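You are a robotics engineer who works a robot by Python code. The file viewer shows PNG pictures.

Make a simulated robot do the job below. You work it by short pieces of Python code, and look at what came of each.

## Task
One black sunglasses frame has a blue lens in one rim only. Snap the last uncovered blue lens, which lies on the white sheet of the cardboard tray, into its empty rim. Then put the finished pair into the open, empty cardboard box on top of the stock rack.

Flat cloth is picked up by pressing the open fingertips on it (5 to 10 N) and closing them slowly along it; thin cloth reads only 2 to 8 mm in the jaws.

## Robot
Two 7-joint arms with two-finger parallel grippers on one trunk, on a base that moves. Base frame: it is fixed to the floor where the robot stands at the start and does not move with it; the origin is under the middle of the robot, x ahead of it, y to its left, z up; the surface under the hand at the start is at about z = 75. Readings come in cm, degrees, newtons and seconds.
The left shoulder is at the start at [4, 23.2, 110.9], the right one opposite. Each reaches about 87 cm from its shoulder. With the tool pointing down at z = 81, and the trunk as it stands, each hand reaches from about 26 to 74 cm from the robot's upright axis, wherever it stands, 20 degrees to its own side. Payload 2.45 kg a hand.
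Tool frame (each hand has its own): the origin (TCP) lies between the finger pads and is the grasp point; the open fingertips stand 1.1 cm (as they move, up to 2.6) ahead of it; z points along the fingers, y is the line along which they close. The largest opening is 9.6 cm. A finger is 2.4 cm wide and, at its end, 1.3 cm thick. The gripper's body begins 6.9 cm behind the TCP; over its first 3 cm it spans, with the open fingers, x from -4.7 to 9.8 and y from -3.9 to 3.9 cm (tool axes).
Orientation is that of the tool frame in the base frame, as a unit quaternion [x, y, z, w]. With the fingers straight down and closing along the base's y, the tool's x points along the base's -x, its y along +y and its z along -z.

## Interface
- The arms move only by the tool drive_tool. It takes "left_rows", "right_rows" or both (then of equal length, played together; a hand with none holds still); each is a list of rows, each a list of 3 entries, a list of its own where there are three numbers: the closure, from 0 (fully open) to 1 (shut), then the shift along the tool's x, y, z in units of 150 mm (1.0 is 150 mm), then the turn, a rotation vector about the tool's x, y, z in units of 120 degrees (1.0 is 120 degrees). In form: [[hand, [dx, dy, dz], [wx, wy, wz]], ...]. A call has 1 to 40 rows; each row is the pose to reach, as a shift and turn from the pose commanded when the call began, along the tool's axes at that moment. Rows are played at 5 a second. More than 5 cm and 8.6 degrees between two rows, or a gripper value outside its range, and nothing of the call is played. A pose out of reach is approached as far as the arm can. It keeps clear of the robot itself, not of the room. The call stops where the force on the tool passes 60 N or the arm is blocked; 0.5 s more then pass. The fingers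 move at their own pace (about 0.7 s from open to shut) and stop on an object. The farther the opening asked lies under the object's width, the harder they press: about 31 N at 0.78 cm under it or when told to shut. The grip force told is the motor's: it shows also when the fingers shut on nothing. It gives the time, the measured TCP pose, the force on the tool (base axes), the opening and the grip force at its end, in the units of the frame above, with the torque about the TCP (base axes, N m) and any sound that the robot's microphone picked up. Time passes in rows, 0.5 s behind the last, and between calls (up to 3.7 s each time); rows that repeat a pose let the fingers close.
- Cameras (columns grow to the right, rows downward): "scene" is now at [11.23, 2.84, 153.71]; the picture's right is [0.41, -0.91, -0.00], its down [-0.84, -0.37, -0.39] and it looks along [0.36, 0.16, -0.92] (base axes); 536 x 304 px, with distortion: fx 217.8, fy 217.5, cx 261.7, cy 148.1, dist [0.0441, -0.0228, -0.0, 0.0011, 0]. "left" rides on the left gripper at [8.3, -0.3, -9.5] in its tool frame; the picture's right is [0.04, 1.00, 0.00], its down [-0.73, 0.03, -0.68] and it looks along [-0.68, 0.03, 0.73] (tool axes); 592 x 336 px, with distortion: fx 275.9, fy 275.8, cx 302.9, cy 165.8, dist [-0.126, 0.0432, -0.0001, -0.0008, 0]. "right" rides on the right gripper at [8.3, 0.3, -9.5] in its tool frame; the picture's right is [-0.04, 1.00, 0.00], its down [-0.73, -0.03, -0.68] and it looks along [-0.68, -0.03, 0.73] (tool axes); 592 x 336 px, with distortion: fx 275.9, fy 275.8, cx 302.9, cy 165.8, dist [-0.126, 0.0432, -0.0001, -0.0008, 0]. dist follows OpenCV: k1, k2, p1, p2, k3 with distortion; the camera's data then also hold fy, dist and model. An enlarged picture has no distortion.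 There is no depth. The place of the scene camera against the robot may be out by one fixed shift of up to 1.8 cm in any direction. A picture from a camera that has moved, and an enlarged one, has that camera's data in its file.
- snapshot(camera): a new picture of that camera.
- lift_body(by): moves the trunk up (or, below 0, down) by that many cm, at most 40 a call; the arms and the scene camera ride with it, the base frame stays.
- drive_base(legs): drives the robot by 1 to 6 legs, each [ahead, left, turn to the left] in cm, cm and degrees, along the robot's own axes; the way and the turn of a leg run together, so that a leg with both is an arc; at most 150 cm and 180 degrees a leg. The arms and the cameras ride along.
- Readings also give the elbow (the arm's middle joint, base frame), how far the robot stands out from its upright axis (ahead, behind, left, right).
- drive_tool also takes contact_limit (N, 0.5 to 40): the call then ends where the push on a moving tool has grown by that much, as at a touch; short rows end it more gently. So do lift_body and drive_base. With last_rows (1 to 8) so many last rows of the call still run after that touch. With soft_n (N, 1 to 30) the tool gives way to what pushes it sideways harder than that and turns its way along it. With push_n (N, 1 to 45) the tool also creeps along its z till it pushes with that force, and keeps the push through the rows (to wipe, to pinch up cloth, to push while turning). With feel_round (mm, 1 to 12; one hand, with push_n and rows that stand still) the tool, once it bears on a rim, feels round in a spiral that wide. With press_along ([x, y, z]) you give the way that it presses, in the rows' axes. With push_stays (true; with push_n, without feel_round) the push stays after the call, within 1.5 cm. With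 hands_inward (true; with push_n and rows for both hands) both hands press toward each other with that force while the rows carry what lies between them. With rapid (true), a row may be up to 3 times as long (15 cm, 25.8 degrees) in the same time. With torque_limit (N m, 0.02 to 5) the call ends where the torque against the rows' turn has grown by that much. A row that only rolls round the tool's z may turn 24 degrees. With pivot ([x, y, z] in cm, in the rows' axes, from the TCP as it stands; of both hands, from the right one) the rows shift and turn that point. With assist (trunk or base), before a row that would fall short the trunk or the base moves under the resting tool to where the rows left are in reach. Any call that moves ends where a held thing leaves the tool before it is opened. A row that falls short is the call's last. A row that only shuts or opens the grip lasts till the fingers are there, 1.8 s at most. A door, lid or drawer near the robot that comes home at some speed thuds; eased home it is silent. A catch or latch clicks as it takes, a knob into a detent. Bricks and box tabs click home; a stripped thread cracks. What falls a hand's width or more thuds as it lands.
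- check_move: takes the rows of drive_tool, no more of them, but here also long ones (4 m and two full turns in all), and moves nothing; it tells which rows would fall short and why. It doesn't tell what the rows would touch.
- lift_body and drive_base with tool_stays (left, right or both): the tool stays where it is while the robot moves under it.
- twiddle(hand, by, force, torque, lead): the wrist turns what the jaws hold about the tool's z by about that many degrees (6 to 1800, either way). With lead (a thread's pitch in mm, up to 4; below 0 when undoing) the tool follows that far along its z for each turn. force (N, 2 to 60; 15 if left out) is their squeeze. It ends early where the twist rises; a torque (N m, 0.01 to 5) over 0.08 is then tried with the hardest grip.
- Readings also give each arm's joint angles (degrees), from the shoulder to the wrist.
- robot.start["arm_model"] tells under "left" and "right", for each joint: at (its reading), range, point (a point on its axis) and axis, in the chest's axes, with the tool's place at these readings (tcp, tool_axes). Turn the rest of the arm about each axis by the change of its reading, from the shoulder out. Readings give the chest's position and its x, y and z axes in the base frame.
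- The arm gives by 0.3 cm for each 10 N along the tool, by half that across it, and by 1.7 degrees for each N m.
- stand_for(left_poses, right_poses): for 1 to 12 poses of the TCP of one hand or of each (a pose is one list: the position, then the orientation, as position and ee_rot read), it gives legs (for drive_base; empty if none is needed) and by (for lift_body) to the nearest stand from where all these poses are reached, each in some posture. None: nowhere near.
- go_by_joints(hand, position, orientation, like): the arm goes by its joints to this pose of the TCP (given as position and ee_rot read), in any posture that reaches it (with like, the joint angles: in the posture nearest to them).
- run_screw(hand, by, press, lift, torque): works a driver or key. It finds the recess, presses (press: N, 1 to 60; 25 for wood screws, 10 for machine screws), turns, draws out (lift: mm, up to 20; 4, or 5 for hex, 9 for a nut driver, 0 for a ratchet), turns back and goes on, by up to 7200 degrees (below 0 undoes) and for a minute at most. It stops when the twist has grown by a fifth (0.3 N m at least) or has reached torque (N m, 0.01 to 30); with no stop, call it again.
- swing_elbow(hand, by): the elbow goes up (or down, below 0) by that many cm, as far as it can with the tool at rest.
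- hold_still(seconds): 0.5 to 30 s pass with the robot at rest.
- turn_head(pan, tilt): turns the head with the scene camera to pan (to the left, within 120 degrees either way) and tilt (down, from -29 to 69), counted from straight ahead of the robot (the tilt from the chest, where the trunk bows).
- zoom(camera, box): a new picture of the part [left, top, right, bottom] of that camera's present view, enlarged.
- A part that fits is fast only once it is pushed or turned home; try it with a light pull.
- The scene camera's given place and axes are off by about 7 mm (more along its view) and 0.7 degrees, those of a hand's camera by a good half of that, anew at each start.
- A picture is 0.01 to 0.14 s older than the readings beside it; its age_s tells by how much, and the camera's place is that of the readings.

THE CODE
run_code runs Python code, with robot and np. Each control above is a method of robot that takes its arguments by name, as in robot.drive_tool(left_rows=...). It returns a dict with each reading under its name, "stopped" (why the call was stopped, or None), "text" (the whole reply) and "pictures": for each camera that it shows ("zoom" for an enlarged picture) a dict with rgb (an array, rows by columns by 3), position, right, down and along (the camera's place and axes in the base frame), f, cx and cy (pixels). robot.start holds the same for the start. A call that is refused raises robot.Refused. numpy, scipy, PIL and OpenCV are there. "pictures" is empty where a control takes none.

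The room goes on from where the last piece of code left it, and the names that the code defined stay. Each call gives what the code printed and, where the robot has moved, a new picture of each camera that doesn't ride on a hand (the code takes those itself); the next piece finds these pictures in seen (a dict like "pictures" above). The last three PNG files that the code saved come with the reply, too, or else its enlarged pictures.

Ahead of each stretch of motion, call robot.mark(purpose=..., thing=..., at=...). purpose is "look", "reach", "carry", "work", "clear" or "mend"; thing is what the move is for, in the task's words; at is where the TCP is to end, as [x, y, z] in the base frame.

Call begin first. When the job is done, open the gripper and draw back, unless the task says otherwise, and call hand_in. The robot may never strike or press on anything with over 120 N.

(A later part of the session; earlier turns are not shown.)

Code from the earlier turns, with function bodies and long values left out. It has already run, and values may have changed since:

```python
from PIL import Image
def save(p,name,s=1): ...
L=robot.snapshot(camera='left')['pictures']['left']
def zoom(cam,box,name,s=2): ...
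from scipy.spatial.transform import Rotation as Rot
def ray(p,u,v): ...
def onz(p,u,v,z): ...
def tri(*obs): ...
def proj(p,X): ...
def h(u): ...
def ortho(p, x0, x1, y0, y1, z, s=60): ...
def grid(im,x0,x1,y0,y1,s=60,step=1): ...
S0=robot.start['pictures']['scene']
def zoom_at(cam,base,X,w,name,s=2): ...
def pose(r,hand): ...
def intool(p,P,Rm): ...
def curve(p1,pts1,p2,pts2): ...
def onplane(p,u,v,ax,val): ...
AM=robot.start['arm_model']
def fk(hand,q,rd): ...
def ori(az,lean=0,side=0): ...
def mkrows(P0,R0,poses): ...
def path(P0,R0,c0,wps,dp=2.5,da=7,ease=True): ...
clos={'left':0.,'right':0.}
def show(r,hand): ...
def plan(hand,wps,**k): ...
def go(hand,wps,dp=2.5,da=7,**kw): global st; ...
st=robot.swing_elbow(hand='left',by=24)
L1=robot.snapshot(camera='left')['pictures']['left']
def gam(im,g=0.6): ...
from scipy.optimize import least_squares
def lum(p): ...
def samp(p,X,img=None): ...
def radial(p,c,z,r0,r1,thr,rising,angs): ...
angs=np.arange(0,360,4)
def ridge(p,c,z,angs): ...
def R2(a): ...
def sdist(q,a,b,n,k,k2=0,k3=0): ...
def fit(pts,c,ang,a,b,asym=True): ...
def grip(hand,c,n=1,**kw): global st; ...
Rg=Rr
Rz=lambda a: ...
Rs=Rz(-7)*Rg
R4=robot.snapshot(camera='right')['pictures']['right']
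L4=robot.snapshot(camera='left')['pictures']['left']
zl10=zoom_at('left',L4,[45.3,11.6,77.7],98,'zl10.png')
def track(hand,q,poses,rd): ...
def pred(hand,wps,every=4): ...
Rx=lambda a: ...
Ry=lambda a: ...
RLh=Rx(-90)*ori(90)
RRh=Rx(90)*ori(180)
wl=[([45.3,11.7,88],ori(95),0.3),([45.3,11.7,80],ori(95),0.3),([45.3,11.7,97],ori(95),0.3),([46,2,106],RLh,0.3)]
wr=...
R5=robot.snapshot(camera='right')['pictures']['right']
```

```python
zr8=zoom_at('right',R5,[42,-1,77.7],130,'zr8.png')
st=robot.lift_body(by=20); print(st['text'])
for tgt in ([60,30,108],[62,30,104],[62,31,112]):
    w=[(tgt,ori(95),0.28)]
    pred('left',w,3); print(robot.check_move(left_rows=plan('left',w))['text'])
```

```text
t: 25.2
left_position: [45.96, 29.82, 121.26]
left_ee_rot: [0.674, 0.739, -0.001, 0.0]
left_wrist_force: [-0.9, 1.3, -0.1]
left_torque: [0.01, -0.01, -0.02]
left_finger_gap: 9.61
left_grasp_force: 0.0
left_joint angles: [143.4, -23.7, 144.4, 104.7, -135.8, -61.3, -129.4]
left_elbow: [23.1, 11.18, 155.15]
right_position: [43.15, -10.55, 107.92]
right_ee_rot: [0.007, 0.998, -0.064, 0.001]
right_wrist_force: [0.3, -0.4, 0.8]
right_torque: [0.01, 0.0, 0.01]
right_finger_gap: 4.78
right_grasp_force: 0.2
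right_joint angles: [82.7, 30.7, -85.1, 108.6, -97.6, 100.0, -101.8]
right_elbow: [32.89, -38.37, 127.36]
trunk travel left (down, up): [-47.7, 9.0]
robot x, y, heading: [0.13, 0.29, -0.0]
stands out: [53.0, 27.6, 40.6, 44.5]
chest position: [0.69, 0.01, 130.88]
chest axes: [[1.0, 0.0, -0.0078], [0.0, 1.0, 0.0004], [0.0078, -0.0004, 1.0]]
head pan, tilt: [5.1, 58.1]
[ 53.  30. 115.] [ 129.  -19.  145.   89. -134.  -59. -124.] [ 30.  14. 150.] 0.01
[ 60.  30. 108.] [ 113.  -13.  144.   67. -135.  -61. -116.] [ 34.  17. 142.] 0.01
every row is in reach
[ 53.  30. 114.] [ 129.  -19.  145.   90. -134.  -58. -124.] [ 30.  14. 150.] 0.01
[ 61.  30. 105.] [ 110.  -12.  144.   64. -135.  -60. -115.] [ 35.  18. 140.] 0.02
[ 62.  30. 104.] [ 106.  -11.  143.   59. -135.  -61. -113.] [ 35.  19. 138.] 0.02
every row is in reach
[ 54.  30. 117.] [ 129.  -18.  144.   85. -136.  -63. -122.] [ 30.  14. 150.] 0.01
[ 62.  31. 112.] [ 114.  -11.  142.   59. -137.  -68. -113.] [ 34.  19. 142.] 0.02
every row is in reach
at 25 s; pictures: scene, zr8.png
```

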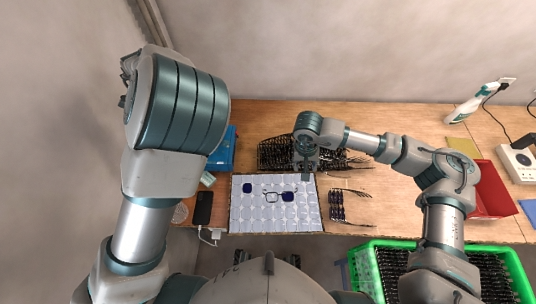

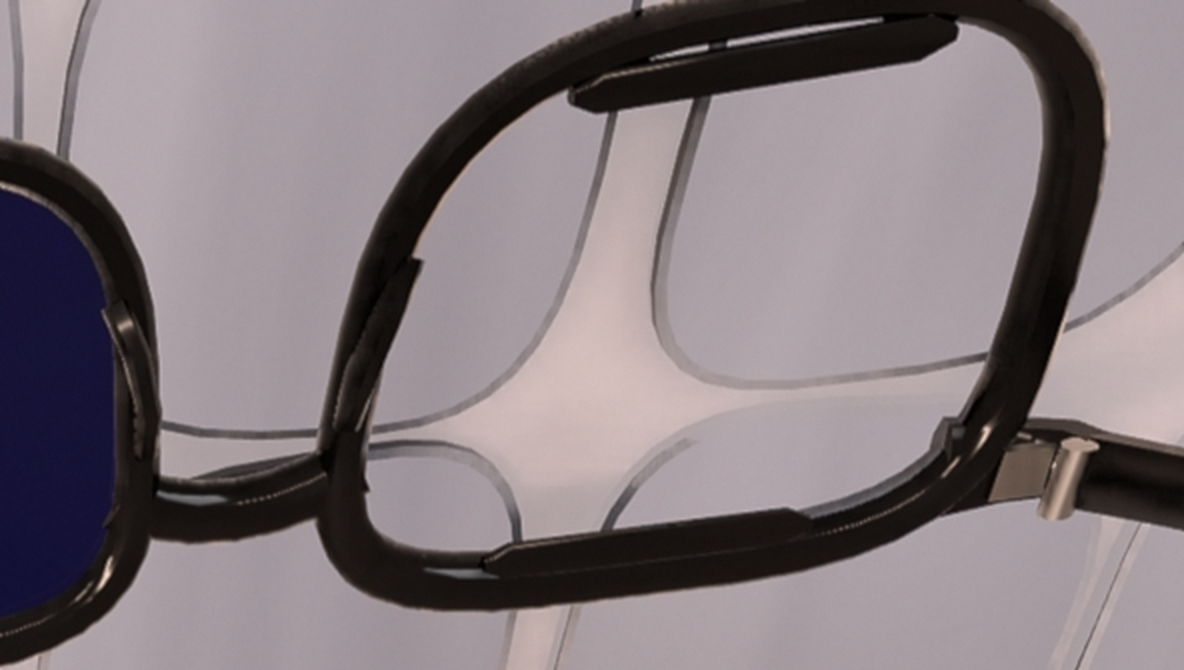

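```python
robot.mark(purpose='mend',thing='left arm posture, to reach the blue lens',at=[60,30,100])
go('left',[([60,30,100],ori(95),0.28)],dp=3)
st=robot.swing_elbow(hand='left',by=float(111.5-st['left_elbow'][2])); show(st,'left')
wl=[([45.3,11.7,88],ori(95),0.3),([45.3,11.7,80],ori(95),0.3),([45.3,11.7,88],ori(95),0.3),([46,9,101],Rx(-45)*ori(92),0.3),([46,2,108],RLh,0.3)]
pred('left',wl,2)
print(robot.check_move(left_rows=plan('left',wl,dp=4,da=8))['text'])
```

```text
stopped: None t 27.8 {'position': [60.1, 29.93, 100.09], 'ee_rot': [0.677, 0.736, 0.001, -0.001], 'wrist_force': [-0.7, 0.3, -0.5], 'torque': [0.02, 0.01, -0.02], 'finger_gap': 6.99, 'grasp_force': 0.1, 'joint angles': [103.4, -15.5, 137.4, 66.2, -123.8, -57.6, -120.4], 'elbow': [35.15, 16.18, 136.61], "joints allow a turn about the tool's z of": [50.0, -290.0]} {"left joints allow a turn about the tool's z of": [50.0, -290.0]}
stopped: None t 29.1 {'position': [60.11, 30.03, 99.95], 'ee_rot': [0.677, 0.736, 0.001, -0.001], 'wrist_force': [0.0, -0.2, 0.3], 'torque': [-0.01, -0.02, 0.0], 'finger_gap': 6.99, 'grasp_force': 0.0, 'joint angles': [87.9, -24.1, 104.4, 66.0, -94.2, -74.8, -126.8], 'elbow': [34.33, 11.96, 129.23], 'hand out of reach, approached as far as the arm can': 'row 1'} {'left hand out of reach, approached as far as the arm can': 'row 1'}
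[55. 23. 99.] [ 110.  -23.  147.   81. -124.  -49. -121.] [ 33.  11. 139.] 0.26
[49. 16. 96.] [ 104.  -23.  147.   78. -119.  -53. -122.] [ 34.  11. 136.] 4.29
[46. 12. 91.] [  96.  -23.  147.   72. -117.  -53. -120.] [ 34.  11. 132.] 5.66
[45. 12. 85.] [  86.  -23.  147.   64. -119.  -48. -114.] [ 34.  11. 126.] 5.34
[45. 12. 82.] [  82.  -23.  147.   60. -120.  -45. -111.] [ 34.  11. 124.] 4.83
[45. 12. 90.] [  96.  -23.  147.   77. -106.  -55. -131.] [ 34.  11. 132.] 5.5
[46. 11. 96.] [ 104.  -23.  147.   90.  -92.  -70. -149.] [ 34.  11. 136.] 4.45
[ 46.   9. 101.] [ 107.  -23.  147.   95.  -84.  -85. -156.] [ 34.  11. 138.] 2.72
[ 46.   6. 105.] [ 105.  -23.  147.   95.  -76. -101. -159.] [ 34.  11. 137.] 1.8
[ 46.   3. 108.] [  99.  -23.  147.   88.  -66. -115. -157.] [ 34.  11. 133.] 2.14
[ 46.   2. 108.] [  97.  -23.  147.   84.  -64. -115. -155.] [ 34.  11. 132.] 3.17
left hand would fall short: row 2, 3, 4, 5, 6, 7, 8, 9, 10, 11, 12, 13, 14, 15, 16, 17, 18, 19, 20, 21, 22, 23 (row 2: joint 2, 3 at its end (1 is at the shoulder); short by 0.6 cm and 0.0 degrees; another posture of the arm reaches the last pose; with assist the robot looks for a place from which the rows are in reach)
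at 29 s; pictures: scene
```

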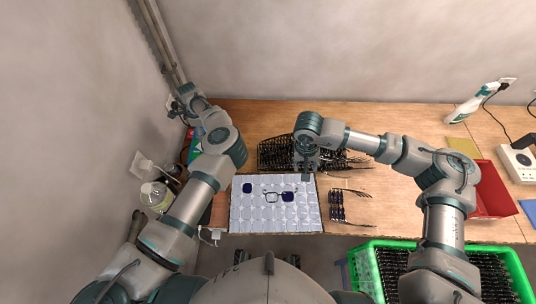

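```python
go('left',[([63,31.5,99],ori(95),0.28)],dp=2)
st=robot.swing_elbow(hand='left',by=float(113-st['left_elbow'][2])); show(st,'left')
pred('left',wl,2)
print(robot.check_move(left_rows=plan('left',wl,dp=4,da=8))['text'])
```

```text
stopped: None t 30.8 {'position': [63.0, 31.32, 99.21], 'ee_rot': [0.677, 0.736, 0.002, 0.0], 'wrist_force': [0.3, 0.5, -0.4], 'torque': [-0.01, 0.01, -0.01], 'finger_gap': 6.99, 'grasp_force': 0.0, 'joint angles': [85.7, -17.2, 103.0, 53.1, -95.1, -75.5, -120.9], 'elbow': [35.73, 15.78, 127.64], "joints allow a turn about the tool's z of": [50.0, -290.0]} {"left joints allow a turn about the tool's z of": [50.0, -290.0]}
stopped: None t 33.0 {'position': [62.99, 31.53, 99.07], 'ee_rot': [0.674, 0.738, -0.001, -0.002], 'wrist_force': [-1.2, 0.2, -0.3], 'torque': [0.0, 0.02, -0.01], 'finger_gap': 6.99, 'grasp_force': 0.0, 'joint angles': [55.4, 1.3, 15.1, 52.7, -12.2, -106.6, -98.1], 'elbow': [31.8, 24.59, 114.01]} {}
[57. 25. 98.] [  44.   -8.   15.   74.  -18. -115.  -98.] [ 28.  19. 108.] 0.05
[51. 18. 96.] [  33.  -23.   17.   90.  -31. -115. -102.] [ 22.  11. 106.] 0.02
[47. 13. 92.] [  22.  -23.    6.   95.  -26. -114.  -93.] [ 17.  10. 103.] 0.01
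[45. 12. 88.] [  17.  -23.    4.   93.  -24. -108.  -90.] [ 14.  10. 102.] 0.0
[45. 12. 80.] [ 15. -21.   6.  81. -22. -95. -88.] [ 13.  11. 101.] 0.01
[45. 12. 88.] [  17.  -23.    4.   92.  -24. -107.  -90.] [ 14.  10. 102.] 0.01
[46. 11. 94.] [  20.  -23.   11.  100.   -8. -115.  -93.] [ 16.  10. 102.] 1.07
[46. 10. 99.] [  22.    0.   -2.  102.   43. -115.  -64.] [ 18.  23. 100.] 0.01
[ 46.   8. 103.] [  22.   -5.    7.  101.   55. -114.  -65.] [ 18.  21. 100.] 0.01
[ 46.   5. 106.] [  21.  -12.   14.   98.   66. -111.  -68.] [ 17.  17. 101.] 0.01
[ 46.   2. 108.] [  20.  -17.   17.   94.   73. -108.  -71.] [ 16.  14. 101.] 0.0
left hand would fall short: row 4, 5, 6, 7, 8, 9, 10, 11, 12, 13, 14, 15, 16, 17, 18, 19, 20, 21, 22, 23, 24 (row 4: the arm would meet the robot's body; short by 2.0 cm and 0.0 degrees; another posture of the arm reaches the last pose; with assist the robot looks for a place from which the rows are in reach)
at 33 s; pictures: scene
```

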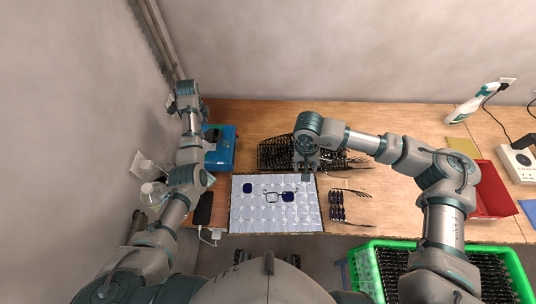

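```python
def ik(hand,P,Rr,q0,elbow_y=None,rd=None):
    rd=rd or st; rng=np.array(AM[hand]['range'],float)
    def res(x):
        pts,t,M=fk(hand,x,rd)
        return np.r_[(t-P),np.degrees((Rot.from_matrix(M)*Rr.inv()).as_rotvec())*0.5,(pts[3][1]-elbow_y)*0.1]
    s=least_squares(res,np.clip(q0,rng[:,0]+.1,rng[:,1]-.1),bounds=(rng[:,0],rng[:,1])); return s.x,np.abs(s.fun).max(),fk(hand,s.x,rd)[0][3]
q0=np.array(st['left_joint angles'])
for ey in (22,26,30,34):
    print(ey,ik('left',np.array([45.3,12,88]),ori(95),q0,ey))
qt=ik('left',np.array([45.3,12,88]),ori(95),q0,28)[0]
for t in np.linspace(0,1,9):
    pts,tc,M=fk('left',q0+(qt-q0)*t,st); print(tc,M[:,2],pts[3],(pts[3]+pts[5])/2)
for beta,H in ((90,[46,2,108]),(70,[46,2,104]),(60,[48,4,104])):
    ps=path(np.array([45.3,12,88]),ori(95),0,[([45.3,11.7,80],ori(95),0),([45.3,11.7,87],ori(95),0),([46,9,98],Rx(-beta/2)*ori(92),0),(H,Rx(-beta)*ori(90),0)],dp=4,da=10)
    o=track('left',qt,ps,st); print(beta)
    for i in range(1,len(o),2): print(np.round(ps[i][0]),np.round(o[i][0]),np.round(o[i][1]),round(o[i][2],2))
print('heater',tri((L,h(192),h(115)),(L1,h(708),h(287))),tri((L,h(603),h(405)),(S0,h(470),h(105))))
```

```text
22 (array([  19.9 ,   -0.56,  -18.3 ,   92.92,    5.99, -111.76,  -65.31]), np.float64(1.4210854715202004e-13), array([16.44, 22.  , 99.73]))
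26 (array([  22.94,    6.8 ,  -26.66,   92.91,   16.76, -110.07,  -56.32]), np.float64(1.7056522164185055e-13), array([ 17.9 ,  26.  , 100.53]))
30 (array([  27.62,   14.28,  -36.55,   92.91,   27.99, -106.46,  -47.12]), np.float64(2.6645352591003757e-14), array([ 19.85,  30.  , 102.27]))
34 (array([  35.25,   22.02,  -49.85,   92.91,   40.3 , -100.05,  -37.43]), np.float64(4.973799150320701e-14), array([ 22.53,  34.  , 105.42]))
[62.53 31.45 99.51] [ 0.  0. -1.] [ 31.99  24.86 113.9 ] [ 47.24  28.15 117.04]
[61.99 30.88 98.77] [ 0.03  0.04 -1.  ] [ 30.8   25.25 112.03] [ 46.09  27.7  115.72]
[61.21 29.61 97.86] [ 0.05  0.06 -1.  ] [ 29.49  25.64 110.22] [ 44.8   26.99 114.34]
[60.11 27.7  96.72] [ 0.07  0.08 -0.99] [ 28.03  26.02 108.48] [ 43.32  26.06 112.87]
[58.54 25.21 95.32] [ 0.08  0.08 -0.99] [ 26.44  26.4  106.82] [ 41.63  24.96 111.33]
[56.38 22.26 93.67] [ 0.08  0.07 -0.99] [ 24.71  26.78 105.25] [ 39.68  23.75 109.73]
[53.52 18.97 91.83] [ 0.07  0.06 -1.  ] [ 22.86  27.18 103.8 ] [ 37.44  22.48 108.1 ]
[49.84 15.49 89.89] [ 0.04  0.03 -1.  ] [ 20.89  27.58 102.46] [ 34.9   21.21 106.5 ]
[45.3 12.  88. ] [-0. -0. -1.] [ 18.8   28.   101.26] [ 32.05  20.   104.96]
90
[45. 12. 81.] [ 23.  10. -33.  82.  20. -96. -54.] [ 18.  27. 101.] 0.01
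[45. 12. 86.] [  24.   10.  -32.   90.   21. -105.  -52.] [ 18.  28. 101.] 0.01
[46. 11. 92.] [  23.   11.  -21.   98.   35. -107.  -56.] [ 18.  29. 101.] 0.01
[46. 10. 96.] [  21.    9.  -10.   99.   50. -105.  -60.] [ 17.  28. 100.] 0.01
[ 46.   8. 100.] [  20.    4.   -1.   98.   63. -104.  -64.] [ 17.  26. 100.] 0.01
[ 46.   5. 105.] [  19.   -2.    5.   96.   74. -101.  -66.] [ 16.  22. 100.] 0.01
[ 46.   2. 108.] [ 18.  -9.   8.  94.  82. -98. -69.] [ 16.  19. 100.] 0.0
70
[45. 12. 81.] [ 23.  10. -33.  82.  20. -96. -54.] [ 18.  27. 101.] 0.01
[45. 12. 86.] [  24.   10.  -32.   90.   21. -105.  -52.] [ 18.  28. 101.] 0.01
[46. 11. 93.] [  24.   10.  -21.   99.   35. -108.  -55.] [ 18.  28. 101.] 0.01
[46.  9. 98.] [  23.    7.  -11.  101.   49. -108.  -58.] [ 18.  27. 101.] 0.01
[ 46.   6. 102.] [  21.    2.   -3.  100.   61. -104.  -61.] [ 17.  24. 100.] 0.01
[ 46.   2. 104.] [  19.   -4.    1.   97.   68. -100.  -65.] [ 16.  21. 100.] 0.0
60
[45. 12. 81.] [ 23.  10. -33.  82.  20. -96. -54.] [ 18.  27. 101.] 0.01
[45. 12. 86.] [  24.   10.  -32.   90.   21. -105.  -52.] [ 18.  28. 101.] 0.01
[46. 11. 93.] [  24.   10.  -21.   99.   35. -110.  -55.] [ 19.  28. 101.] 0.01
[46.  8. 99.] [  24.    6.  -11.  101.   49. -109.  -57.] [ 19.  27. 101.] 0.01
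[ 48.   5. 103.] [  25.    1.   -3.   98.   60. -105.  -61.] [ 19.  24. 101.] 0.01
heater (array([54.81, 16.17, 81.14]), [0.08097072461699135, 0.08097072461699323]) (array([69.79, 40.75, 89.17]), [0.01596537630266756, 0.015965376302668245])
at 33 s; pictures: none, as the robot has not moved
```

```python
Pt=np.array([45.25,11.9,89.]); qt=ik('left',Pt,ori(94.5),q0,28)[0]; print(qt)
robot.mark(purpose='reach',thing='blue lens',at=[45.25,11.7,79.7])
st=robot.go_by_joints(hand='left',position=Pt.tolist(),orientation=ori(94.5).as_quat().tolist(),like=qt.tolist()); show(st,'left')
L5=robot.snapshot(camera='left')['pictures']['left']; save(L5,'L5.png',2)
zl11=zoom_at('left',L5,[45.3,11.6,77.6],140,'zl11.png')
zl12=zoom_at('left',L5,[42,-1,77.7],98,'zl12.png')
Image.fromarray(gam(zl12['rgb'],0.55)).resize((1184,670),Image.BICUBIC).save('zl12.png')
for z in (77.0,77.3,77.6,77.9):
    for p in (zl10,zl11):
        c=radial(p,np.array([45.3,11.6]),z,3.0,1.6,75,False,angs); print(z,fit(c,[45.3,11.6],-85,2.6,2.24,False))
```

```text
[  25.53   10.52  -31.26   94.12   22.73 -110.1   -51.74]
stopped: None t 34.9 {'position': [45.26, 11.9, 88.95], 'ee_rot': [0.678, 0.735, 0.002, 0.002], 'wrist_force': [-0.3, -0.8, 0.2], 'torque': [-0.01, 0.01, 0.01], 'finger_gap': 6.99, 'grasp_force': 0.0, 'joint angles': [25.4, 11.4, -32.0, 95.6, 23.5, -110.1, -50.4], 'elbow': [19.13, 28.75, 101.53]} {}
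77.0 (array([ 45.24,  11.24, -85.59,   2.52,   2.34,   3.2 ,   0.07]), np.float64(0.009886548858101658))
77.0 (array([ 45.45,  11.28, -86.35,   2.6 ,   2.34,   2.96,   0.07]), np.float64(0.008219350753816069))
77.3 (array([ 45.23,  11.48, -85.85,   2.5 ,   2.31,   3.3 ,   0.09]), np.float64(0.008314868117924219))
77.3 (array([ 45.43,  11.4 , -86.05,   2.56,   2.31,   2.96,   0.08]), np.float64(0.009724450691398389))
77.6 (array([ 45.22,  11.72, -85.73,   2.47,   2.29,   3.3 ,   0.09]), np.float64(0.007579184391654951))
77.6 (array([ 45.42,  11.53, -85.84,   2.52,   2.27,   3.01,   0.08]), np.float64(0.011070412867576348))
77.9 (array([ 45.22,  11.96, -85.74,   2.45,   2.27,   3.29,   0.09]), np.float64(0.008232197727245833))
77.9 (array([ 45.4 ,  11.66, -85.68,   2.49,   2.24,   3.01,   0.08]), np.float64(0.01052807061242014))
at 35 s; pictures: scene, L5.png, zl11.png, zl12.png
```

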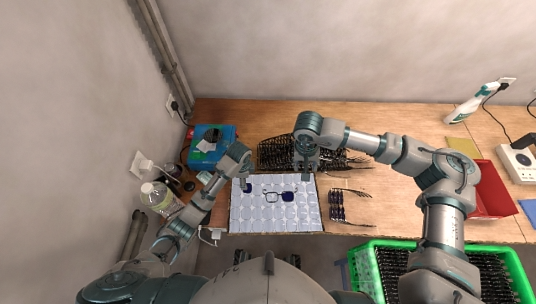

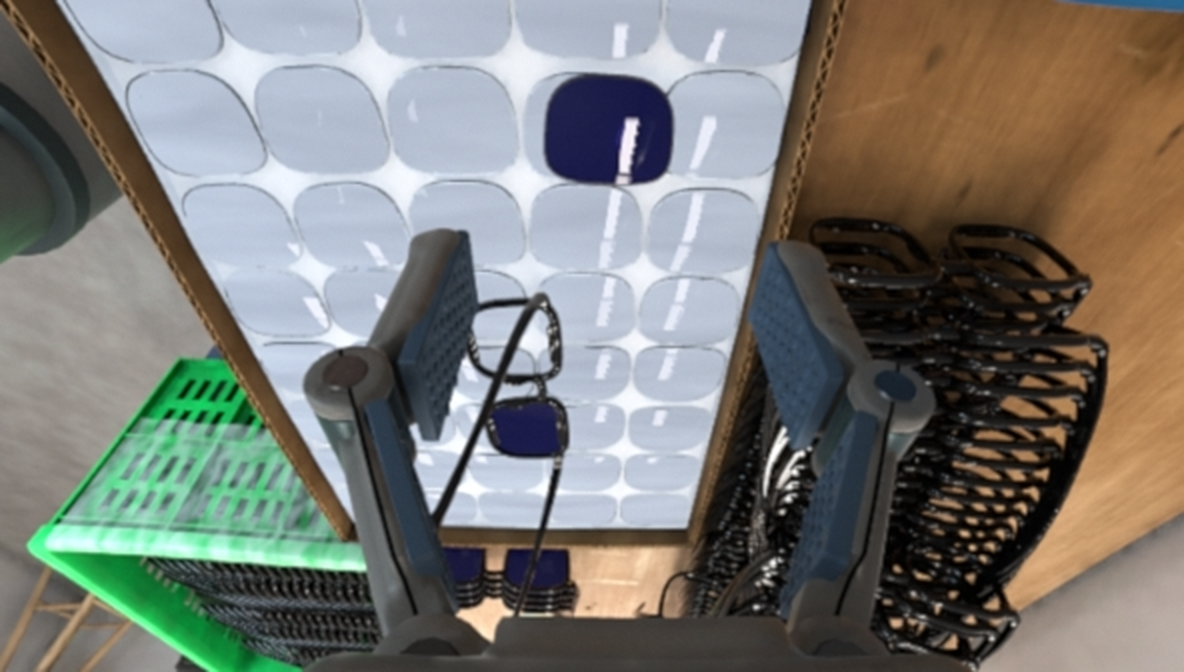

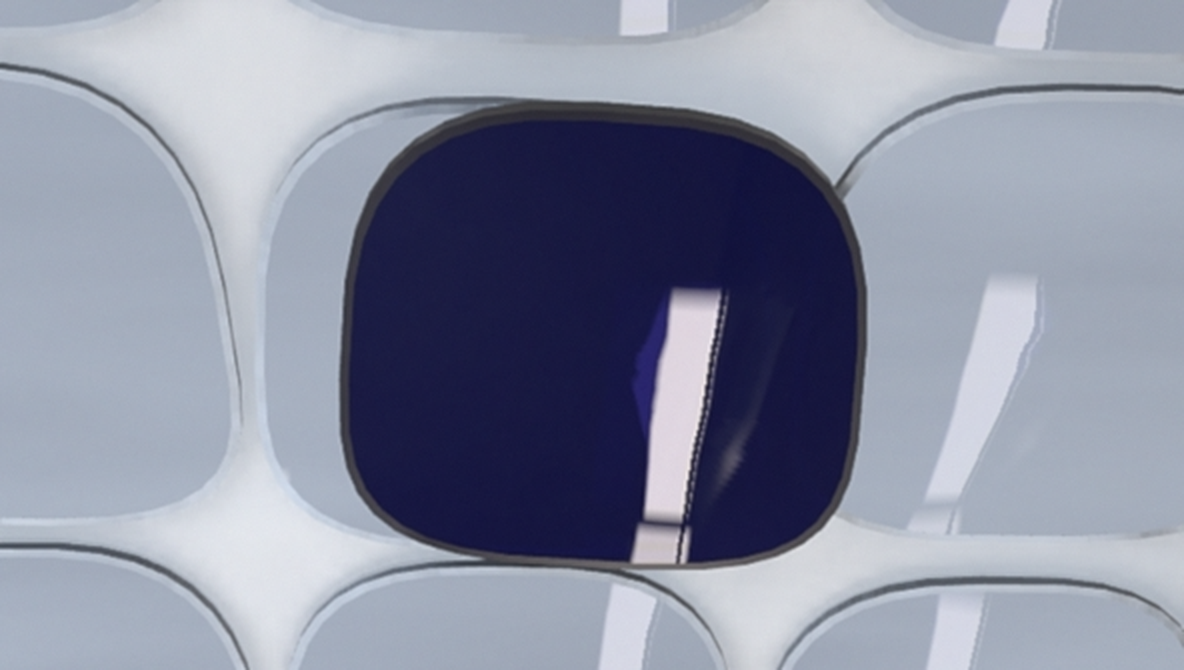

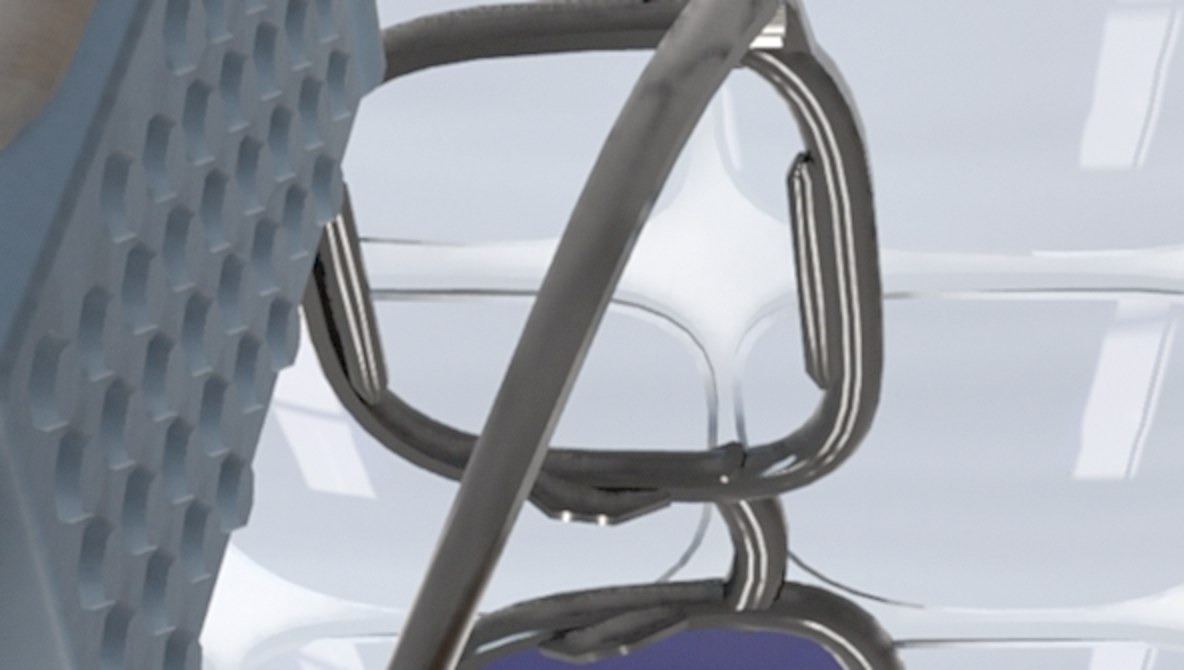

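```python
L5t=intool(L5,*pose(st,'left'))
print(onplane(L5t,h(467),h(232),0,1.2),onplane(L5t,h(768),h(243),0,1.2),onplane(L5t,h(343),h(372),0,1.7),onplane(L5t,h(896),h(386),0,1.7))
go('left',[([45.42,11.45,80.6],ori(94),0.37)],dp=2)
go('left',[([45.42,11.45,79.0],ori(94),0.37)],dp=0.12,contact_limit=2)
L6=robot.snapshot(camera='left')['pictures']['left']
zl13=zoom_at('left',L6,[45.4,11.4,77.6],200,'zl13.png')
R6=robot.snapshot(camera='right')['pictures']['right']; save(R6,'R6.png',2)
```

```text
[ 1.2  -3.36  1.56] [1.2  3.74 1.56] [ 1.7  -4.39 -3.43] [ 1.7   4.77 -3.39]
stopped: None t 36.9 {'position': [45.25, 11.29, 80.58], 'ee_rot': [0.684, 0.729, -0.002, -0.003], 'wrist_force': [0.0, -0.2, -0.5], 'torque': [0.02, 0.01, -0.04], 'finger_gap': 5.99, 'grasp_force': 0.1, 'joint angles': [23.4, 10.4, -35.0, 83.1, 21.3, -96.9, -53.4], 'elbow': [17.84, 27.79, 100.61], "joints allow a turn about the tool's z of": [140.0, -160.0]} {"left joints allow a turn about the tool's z of": [140.0, -160.0]}
stopped: stopped in row 15 (left hand): the force on the tool changed by as much as was asked; the commanded pose now lies on the row's line, as far along as the tool got t 40.4 {'position': [45.43, 11.53, 79.41], 'ee_rot': [0.681, 0.732, 0.001, 0.0], 'wrist_force': [0.0, 0.6, 0.9], 'torque': [0.04, 0.0, 0.0], 'finger_gap': 5.99, 'grasp_force': 0.7, 'joint angles': [23.1, 10.2, -35.3, 81.0, 20.7, -94.4, -53.4], 'elbow': [17.78, 27.32, 100.72], "joints allow a turn about the tool's z of": [140.0, -160.0]} {"left joints allow a turn about the tool's z of": [140.0, -160.0], 'stopped in row 15 (left hand)': "the force on the tool changed by as much as was asked; the commanded pose now lies on the row's line, as far along as the tool got"}
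at 40 s; pictures: scene, zl13.png, R6.png
```

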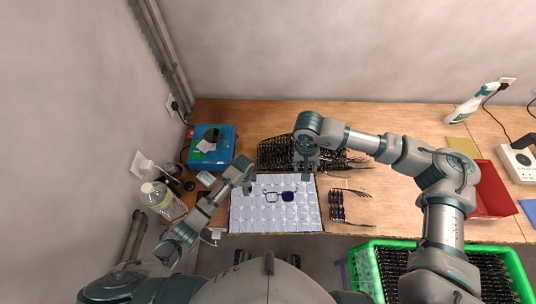

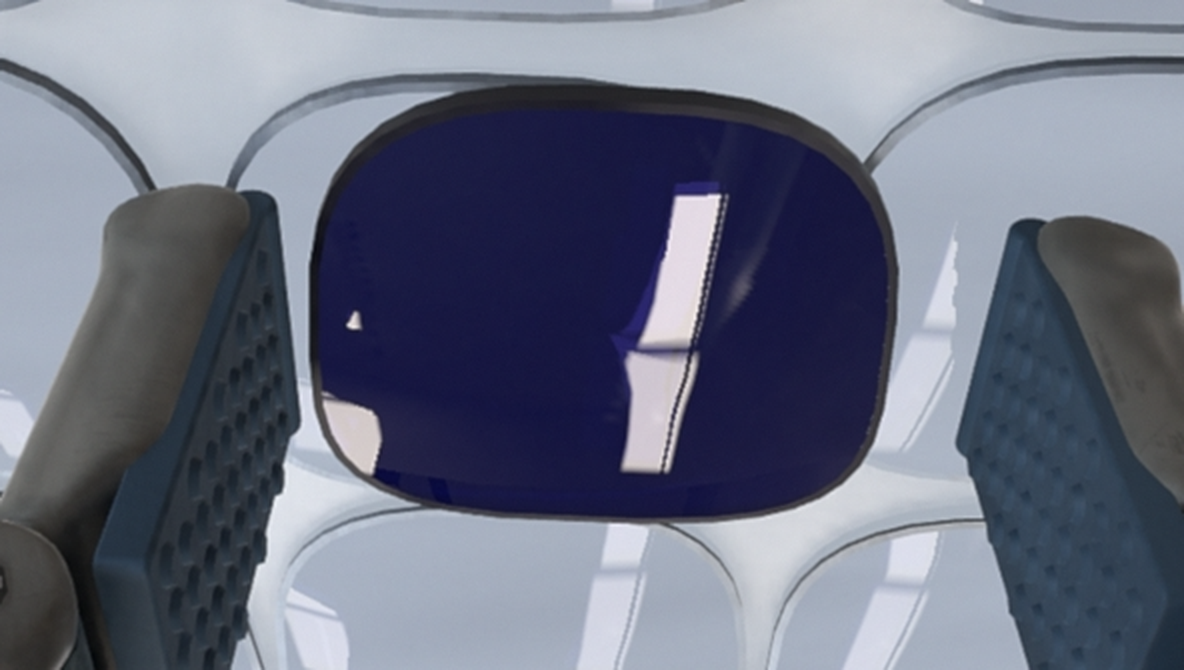

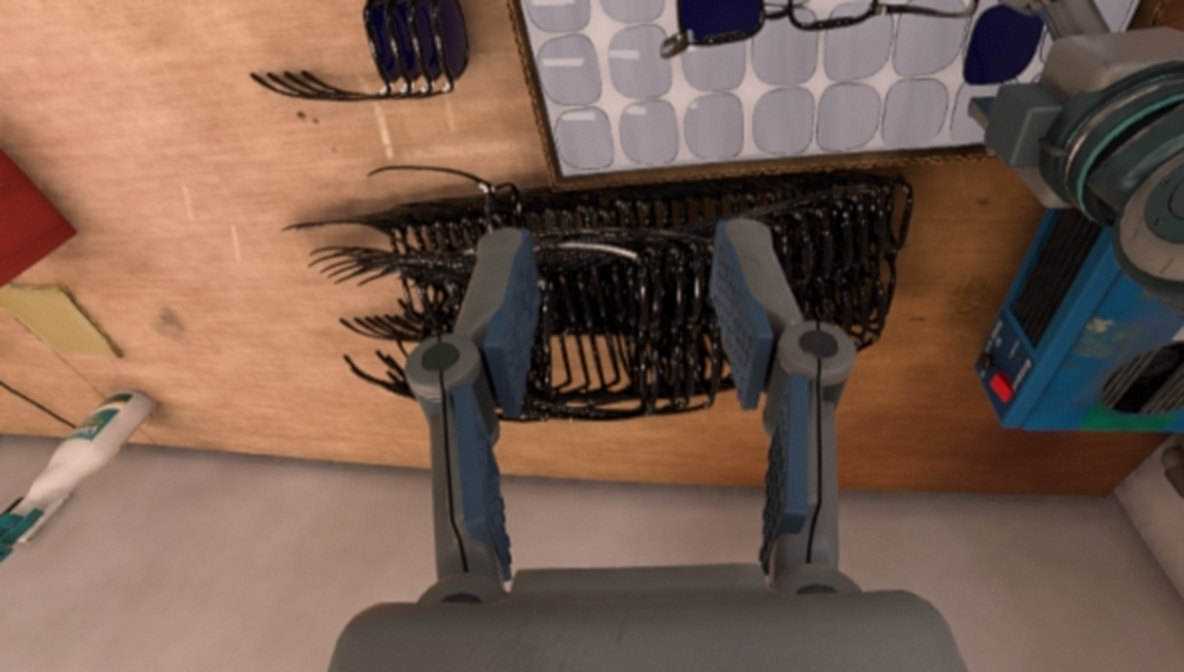

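```python
def rel(hand,rows,**kw):
    global st
    rr=[[float(c),(np.array(d,float)/15).tolist(),(np.array(w,float)/120).tolist()] for c,d,w in rows]
    st=robot.drive_tool(**{hand+'_rows':rr},**kw); clos[hand]=rr[-1][0]; show(st,hand); return st
def show(r,hand):
    print('stopped:',r['stopped'],'t',r['t'],{k[len(hand)+1:]:v for k,v in r.items() if k.startswith(hand) and 'allow' not in k},{k:v for k,v in r.items() if k not in robot.start and not k.startswith(('left','right','stopped'))})
Z=[0,0,0]
rel('left',[(0.41,[0,-0.15,-0.02],Z),(0.45,[0,-0.22,-0.03],Z),(0.48,[0,-0.22,-0.03],Z),(0.51,[0,-0.22,-0.03],Z)])
Pl,Rl=pose(st,'left')
robot.mark(purpose='carry',thing='blue lens, to the right hand to turn it over',at=[46,3,106])
go('left',[(Pl+[0,0,3],Rl,0.51)],dp=1.2)
L7=robot.snapshot(camera='left')['pictures']['left']
P,Rr=pose(st,'left')
zl14=zoom_at('left',L7,P+Rr.apply([0,0,1.9]),200,'zl14.png')
```

```text
stopped: None t 42.0 {'position': [45.22, 11.3, 79.45], 'ee_rot': [0.68, 0.733, -0.004, 0.001], 'wrist_force': [-2.8, -1.8, 5.1], 'mean force': [-0.99, -0.17, 4.34], 'torque': [-0.04, -0.01, -0.02], 'finger_gap': 4.67, 'grasp_force': 1.5, 'joint angles': [22.8, 10.4, -35.0, 81.6, 21.2, -94.7, -53.5], 'elbow': [17.55, 27.64, 100.38]} {}
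stopped: stopped in row 3 (left hand): the held thing left the tool; the commanded pose is now the measured one t 42.8 {'position': [45.21, 11.53, 81.25], 'ee_rot': [0.68, 0.733, -0.002, 0.001], 'wrist_force': [0.9, -0.4, -0.4], 'torque': [-0.01, 0.0, -0.01], 'finger_gap': 4.59, 'grasp_force': 0.1, 'joint angles': [23.1, 10.8, -34.7, 84.5, 21.6, -97.4, -52.8], 'elbow': [17.69, 28.2, 100.67]} {}
at 43 s; pictures: scene, zl14.png
```

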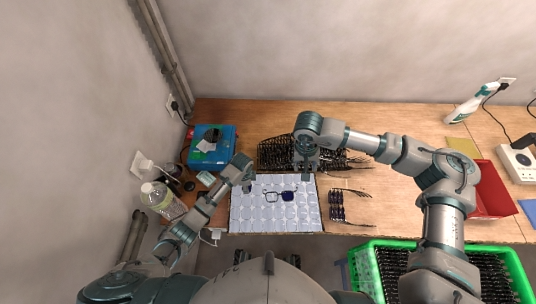

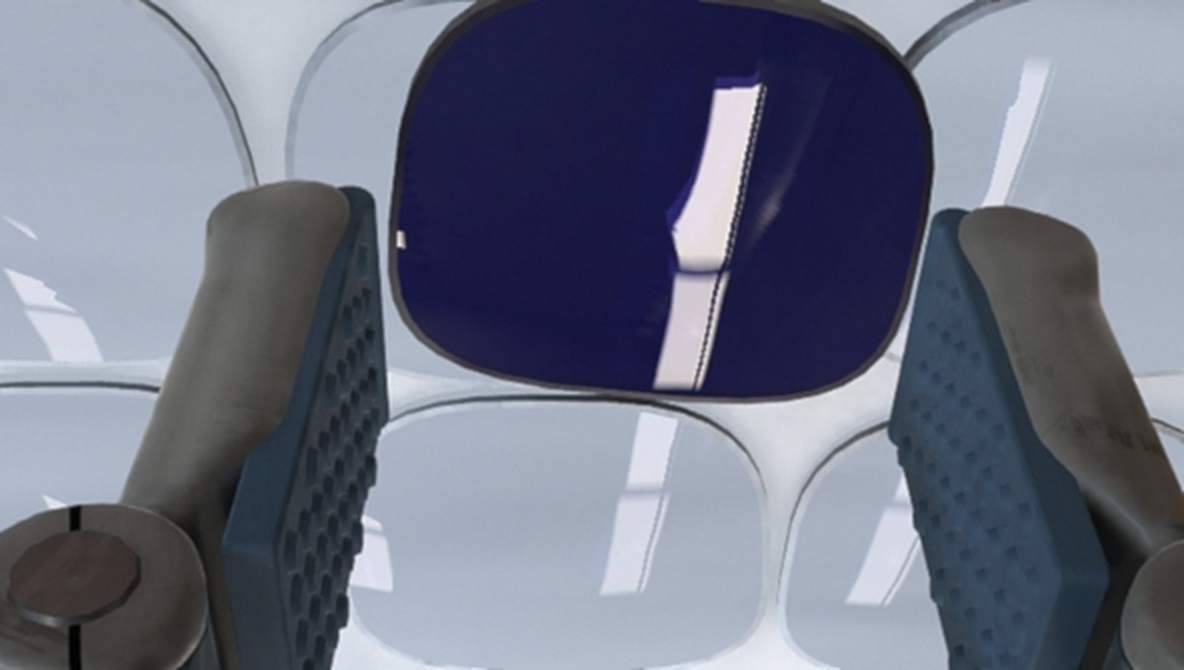

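```python
zl15=zoom_at('left',L7,[45.3,11.4,77.3],200,'zl15.png')
for z in (77.1,77.3,77.5):
    for p in (zl13,zl15):
        c=radial(p,np.array([45.3,11.4]),z,2.0,3.2,110,True,angs); print(z,fit(c,[45.3,11.6],-85,2.6,2.24,False))
zt=intool(zl14,*pose(st,'left'))
print(onplane(zt,h(372),h(190),0,1.2),onplane(zt,h(935),h(212),0,1.2),onplane(zt,h(387),h(422),0,-1.2),onplane(zt,h(890),h(430),0,-1.2))
```

```text
77.1 (array([ 45.51,  11.17, -85.96,   2.67,   2.43,   3.06,   0.09]), np.float64(0.007825655816247966))
77.1 (array([ 45.85,  11.51, -89.7 ,   2.64,   2.38,   3.15,   0.08]), np.float64(0.0075539196574210925))
77.3 (array([ 45.49,  11.32, -86.02,   2.62,   2.38,   3.11,   0.09]), np.float64(0.008113430888428192))
77.3 (array([ 45.83,  11.63, -89.75,   2.6 ,   2.35,   3.16,   0.08]), np.float64(0.007640557770190472))
77.5 (array([ 45.48,  11.46, -86.04,   2.58,   2.34,   3.11,   0.09]), np.float64(0.008828749495551673))
77.5 (array([ 45.81,  11.72, -89.81,   2.56,   2.36,   3.01,   0.07]), np.float64(0.007969511928576478))
[ 1.2  -1.9   2.29] [1.2  2.86 2.25] [-1.2  -1.89  2.13] [-1.2   2.85  2.25]
at 43 s; pictures: zl15.png
```

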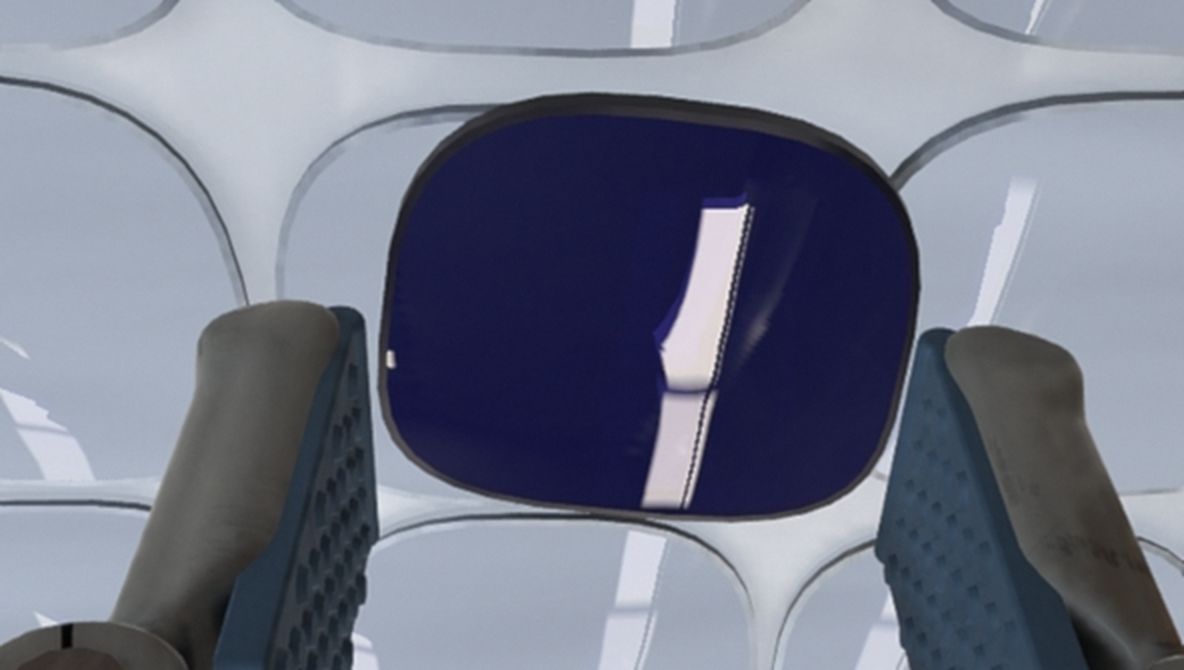

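```python
robot.mark(purpose='mend',thing='blue lens',at=[45.45,11.7,79.4])
go('left',[([45.4,11.7,81.0],ori(90.3),0.36),([45.45,11.7,80.0],ori(90.3),0.36)],dp=0.8,da=2)
go('left',[([45.45,11.7,79.1],ori(90.3),0.36)],dp=0.12,contact_limit=2.5)
def lenscam(hand,name,w=200,g=1):
    p=robot.snapshot(camera=hand)['pictures'][hand]; P,Rr=pose(st,hand)
    z=zoom_at(hand,p,P+Rr.apply([0,0,2.1]),w,name)
    if g!=1: Image.fromarray(gam(z['rgb'],g)).resize((1184,670),Image.BICUBIC).save(name)
    return z
za=lenscam('left','a.png')
grip('left',[0.42,0.47,0.51,0.55])
zb_=lenscam('left','b.png')
```

```text
stopped: None t 44.0 {'position': [45.55, 11.53, 79.97], 'ee_rot': [0.705, 0.71, -0.001, 0.001], 'wrist_force': [-0.6, 1.0, 0.8], 'torque': [0.02, 0.01, -0.01], 'finger_gap': 6.11, 'grasp_force': 0.1, 'joint angles': [23.6, 11.3, -36.0, 82.1, 22.2, -94.8, -56.6], 'elbow': [17.93, 28.19, 100.71]} {}
stopped: stopped in row 8 (left hand): the force on the tool changed by as much as was asked; the commanded pose now lies on the row's line, as far along as the tool got t 46.2 {'position': [45.49, 11.81, 79.2], 'ee_rot': [0.705, 0.709, 0.001, 0.002], 'wrist_force': [0.1, -0.8, 2.3], 'torque': [-0.01, -0.09, -0.02], 'finger_gap': 6.11, 'grasp_force': 0.3, 'joint angles': [23.1, 11.4, -36.1, 81.5, 22.0, -93.6, -56.7], 'elbow': [17.8, 28.68, 100.61]} {}
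stopped: None t 47.5 {'position': [45.43, 11.77, 79.44], 'ee_rot': [0.705, 0.709, 0.002, 0.001], 'wrist_force': [-1.2, 0.2, 7.9], 'mean force': [-0.53, 0.14, 4.67], 'torque': [-0.04, -0.15, 0.0], 'finger_gap': 4.44, 'grasp_force': 7.7, 'joint angles': [23.5, 11.3, -36.2, 81.5, 22.1, -94.2, -56.7], 'elbow': [17.93, 28.03, 100.81]} {}
at 48 s; pictures: scene, a.png, b.png
```

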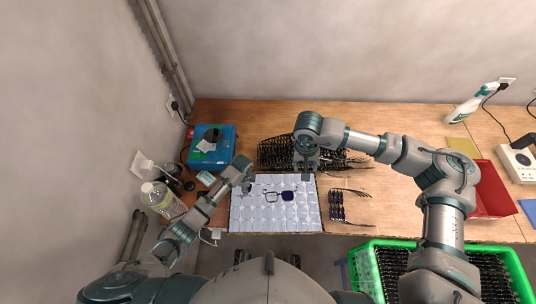

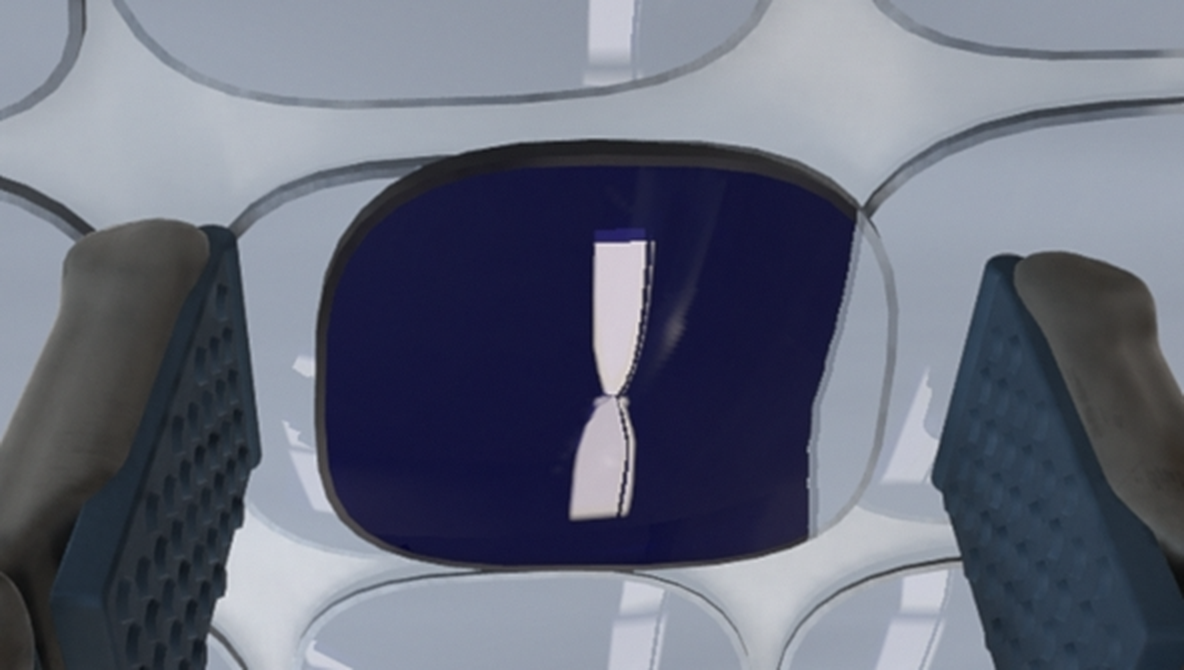

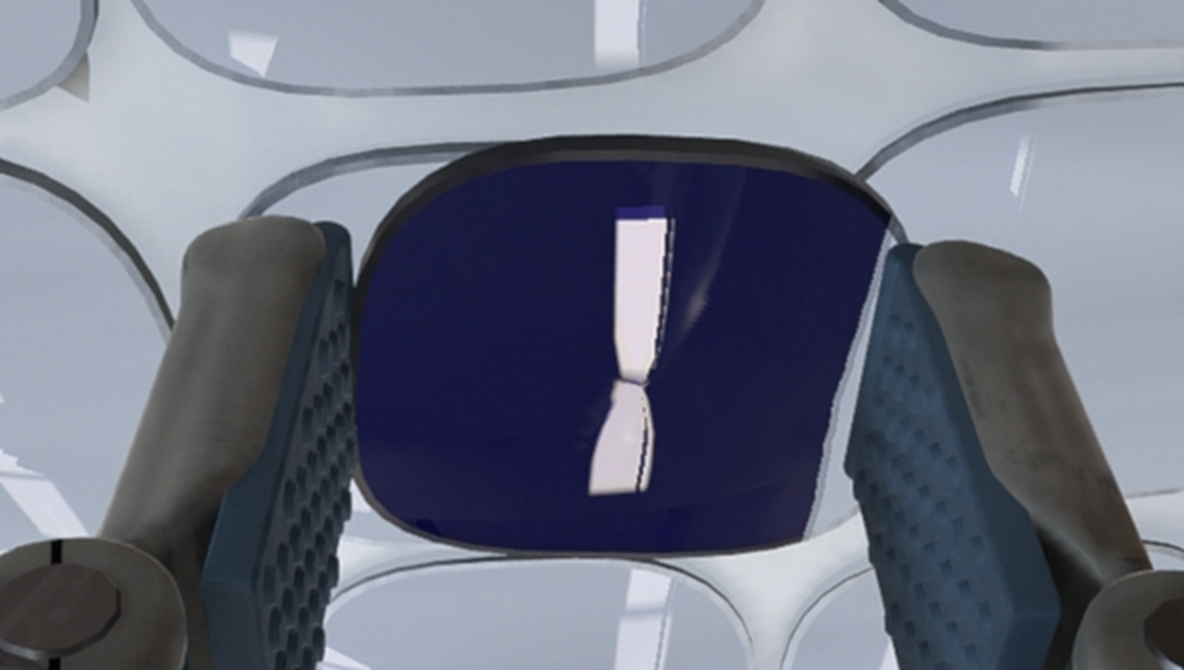

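```python
Lb=robot.snapshot(camera='left')['pictures']['left']
Image.fromarray(Lb['rgb'][60:260,180:450]).resize((1350,1000),Image.BICUBIC).save('a.png')
R6=robot.snapshot(camera='right')['pictures']['right']
zr9=zoom_at('right',R6,[45.5,11.6,77.5],80,'zr9.png')
S4=seen['scene']; zs5=zoom_at('scene',S4,[45.5,11.6,77.5],50,'zs5.png')
zt=intool(zb_,*pose(st,'left'))
print(onplane(zt,h(348),h(228),0,1.2),onplane(zt,h(892),h(248),0,1.2),onplane(zt,h(355),h(465),0,-1.2),onplane(zt,h(845),h(465),0,-1.2))
print({k:v for k,v in zb_.items() if k!='rgb'},{k:v for k,v in Lb.items() if k!='rgb'})
X=onplane(zb_,h(348),h(228),2,77.2); print((proj(Lb,X)-[180,60]+.5)*5)
X=onplane(zb_,h(892),h(248),2,77.2); print((proj(Lb,X)-[180,60]+.5)*5)
for z in (77.1,77.3,77.5):
    for p in (za,zb_):
        c=radial(p,np.array([45.8,11.6]),z,2.0,3.2,110,True,np.r_[np.arange(48,312,4)]); print(z,fit(c,[45.8,11.6],-90,2.6,2.24,False))
```

```text
[ 1.2  -2.08  1.92] [1.2  2.49 1.9 ] [-1.2  -2.14  1.7 ] [-1.2   2.46  1.92]
{'position': array([44.95, 20.07, 89.01]), 'right': array([1.  , 0.04, 0.  ]), 'down': array([ 0.03, -0.73,  0.68]), 'along': array([ 0.03, -0.68, -0.74]), 'f': 790.8, 'cx': 290.0, 'cy': 270.7, 'age_s': 0.024} {'position': array([44.95, 20.07, 89.01]), 'right': array([1.  , 0.04, 0.  ]), 'down': array([ 0.03, -0.73,  0.68]), 'along': array([ 0.03, -0.68, -0.74]), 'f': 275.9, 'cx': 302.9, 'cy': 165.8, 'fy': 275.8, 'dist': array([-0.13,  0.04, -0.  , -0.  ,  0.  ]), 'model': 'radial', 'age_s': 0.024}
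[[415.82 259.8 ]]
[[886.19 277.62]]
77.1 (array([ 45.66,  11.39, -85.56,   2.69,   2.44,   3.16,   0.13]), np.float64(0.009205652487662563))
77.1 (array([ 45.81,  11.3 , -87.11,   2.63,   2.41,   3.04,   0.13]), np.float64(0.008338823258493404))
77.3 (array([ 45.65,  11.54, -85.46,   2.65,   2.4 ,   3.2 ,   0.14]), np.float64(0.007755702827591289))
77.3 (array([ 45.82,  11.45, -87.21,   2.62,   2.36,   3.11,   0.14]), np.float64(0.007401471788611229))
77.5 (array([ 45.64,  11.69, -85.54,   2.6 ,   2.36,   3.22,   0.14]), np.float64(0.007539155608758665))
77.5 (array([ 45.81,  11.6 , -87.33,   2.58,   2.32,   3.11,   0.14]), np.float64(0.008368994952441627))
at 48 s; pictures: a.png, zr9.png, zs5.png
```

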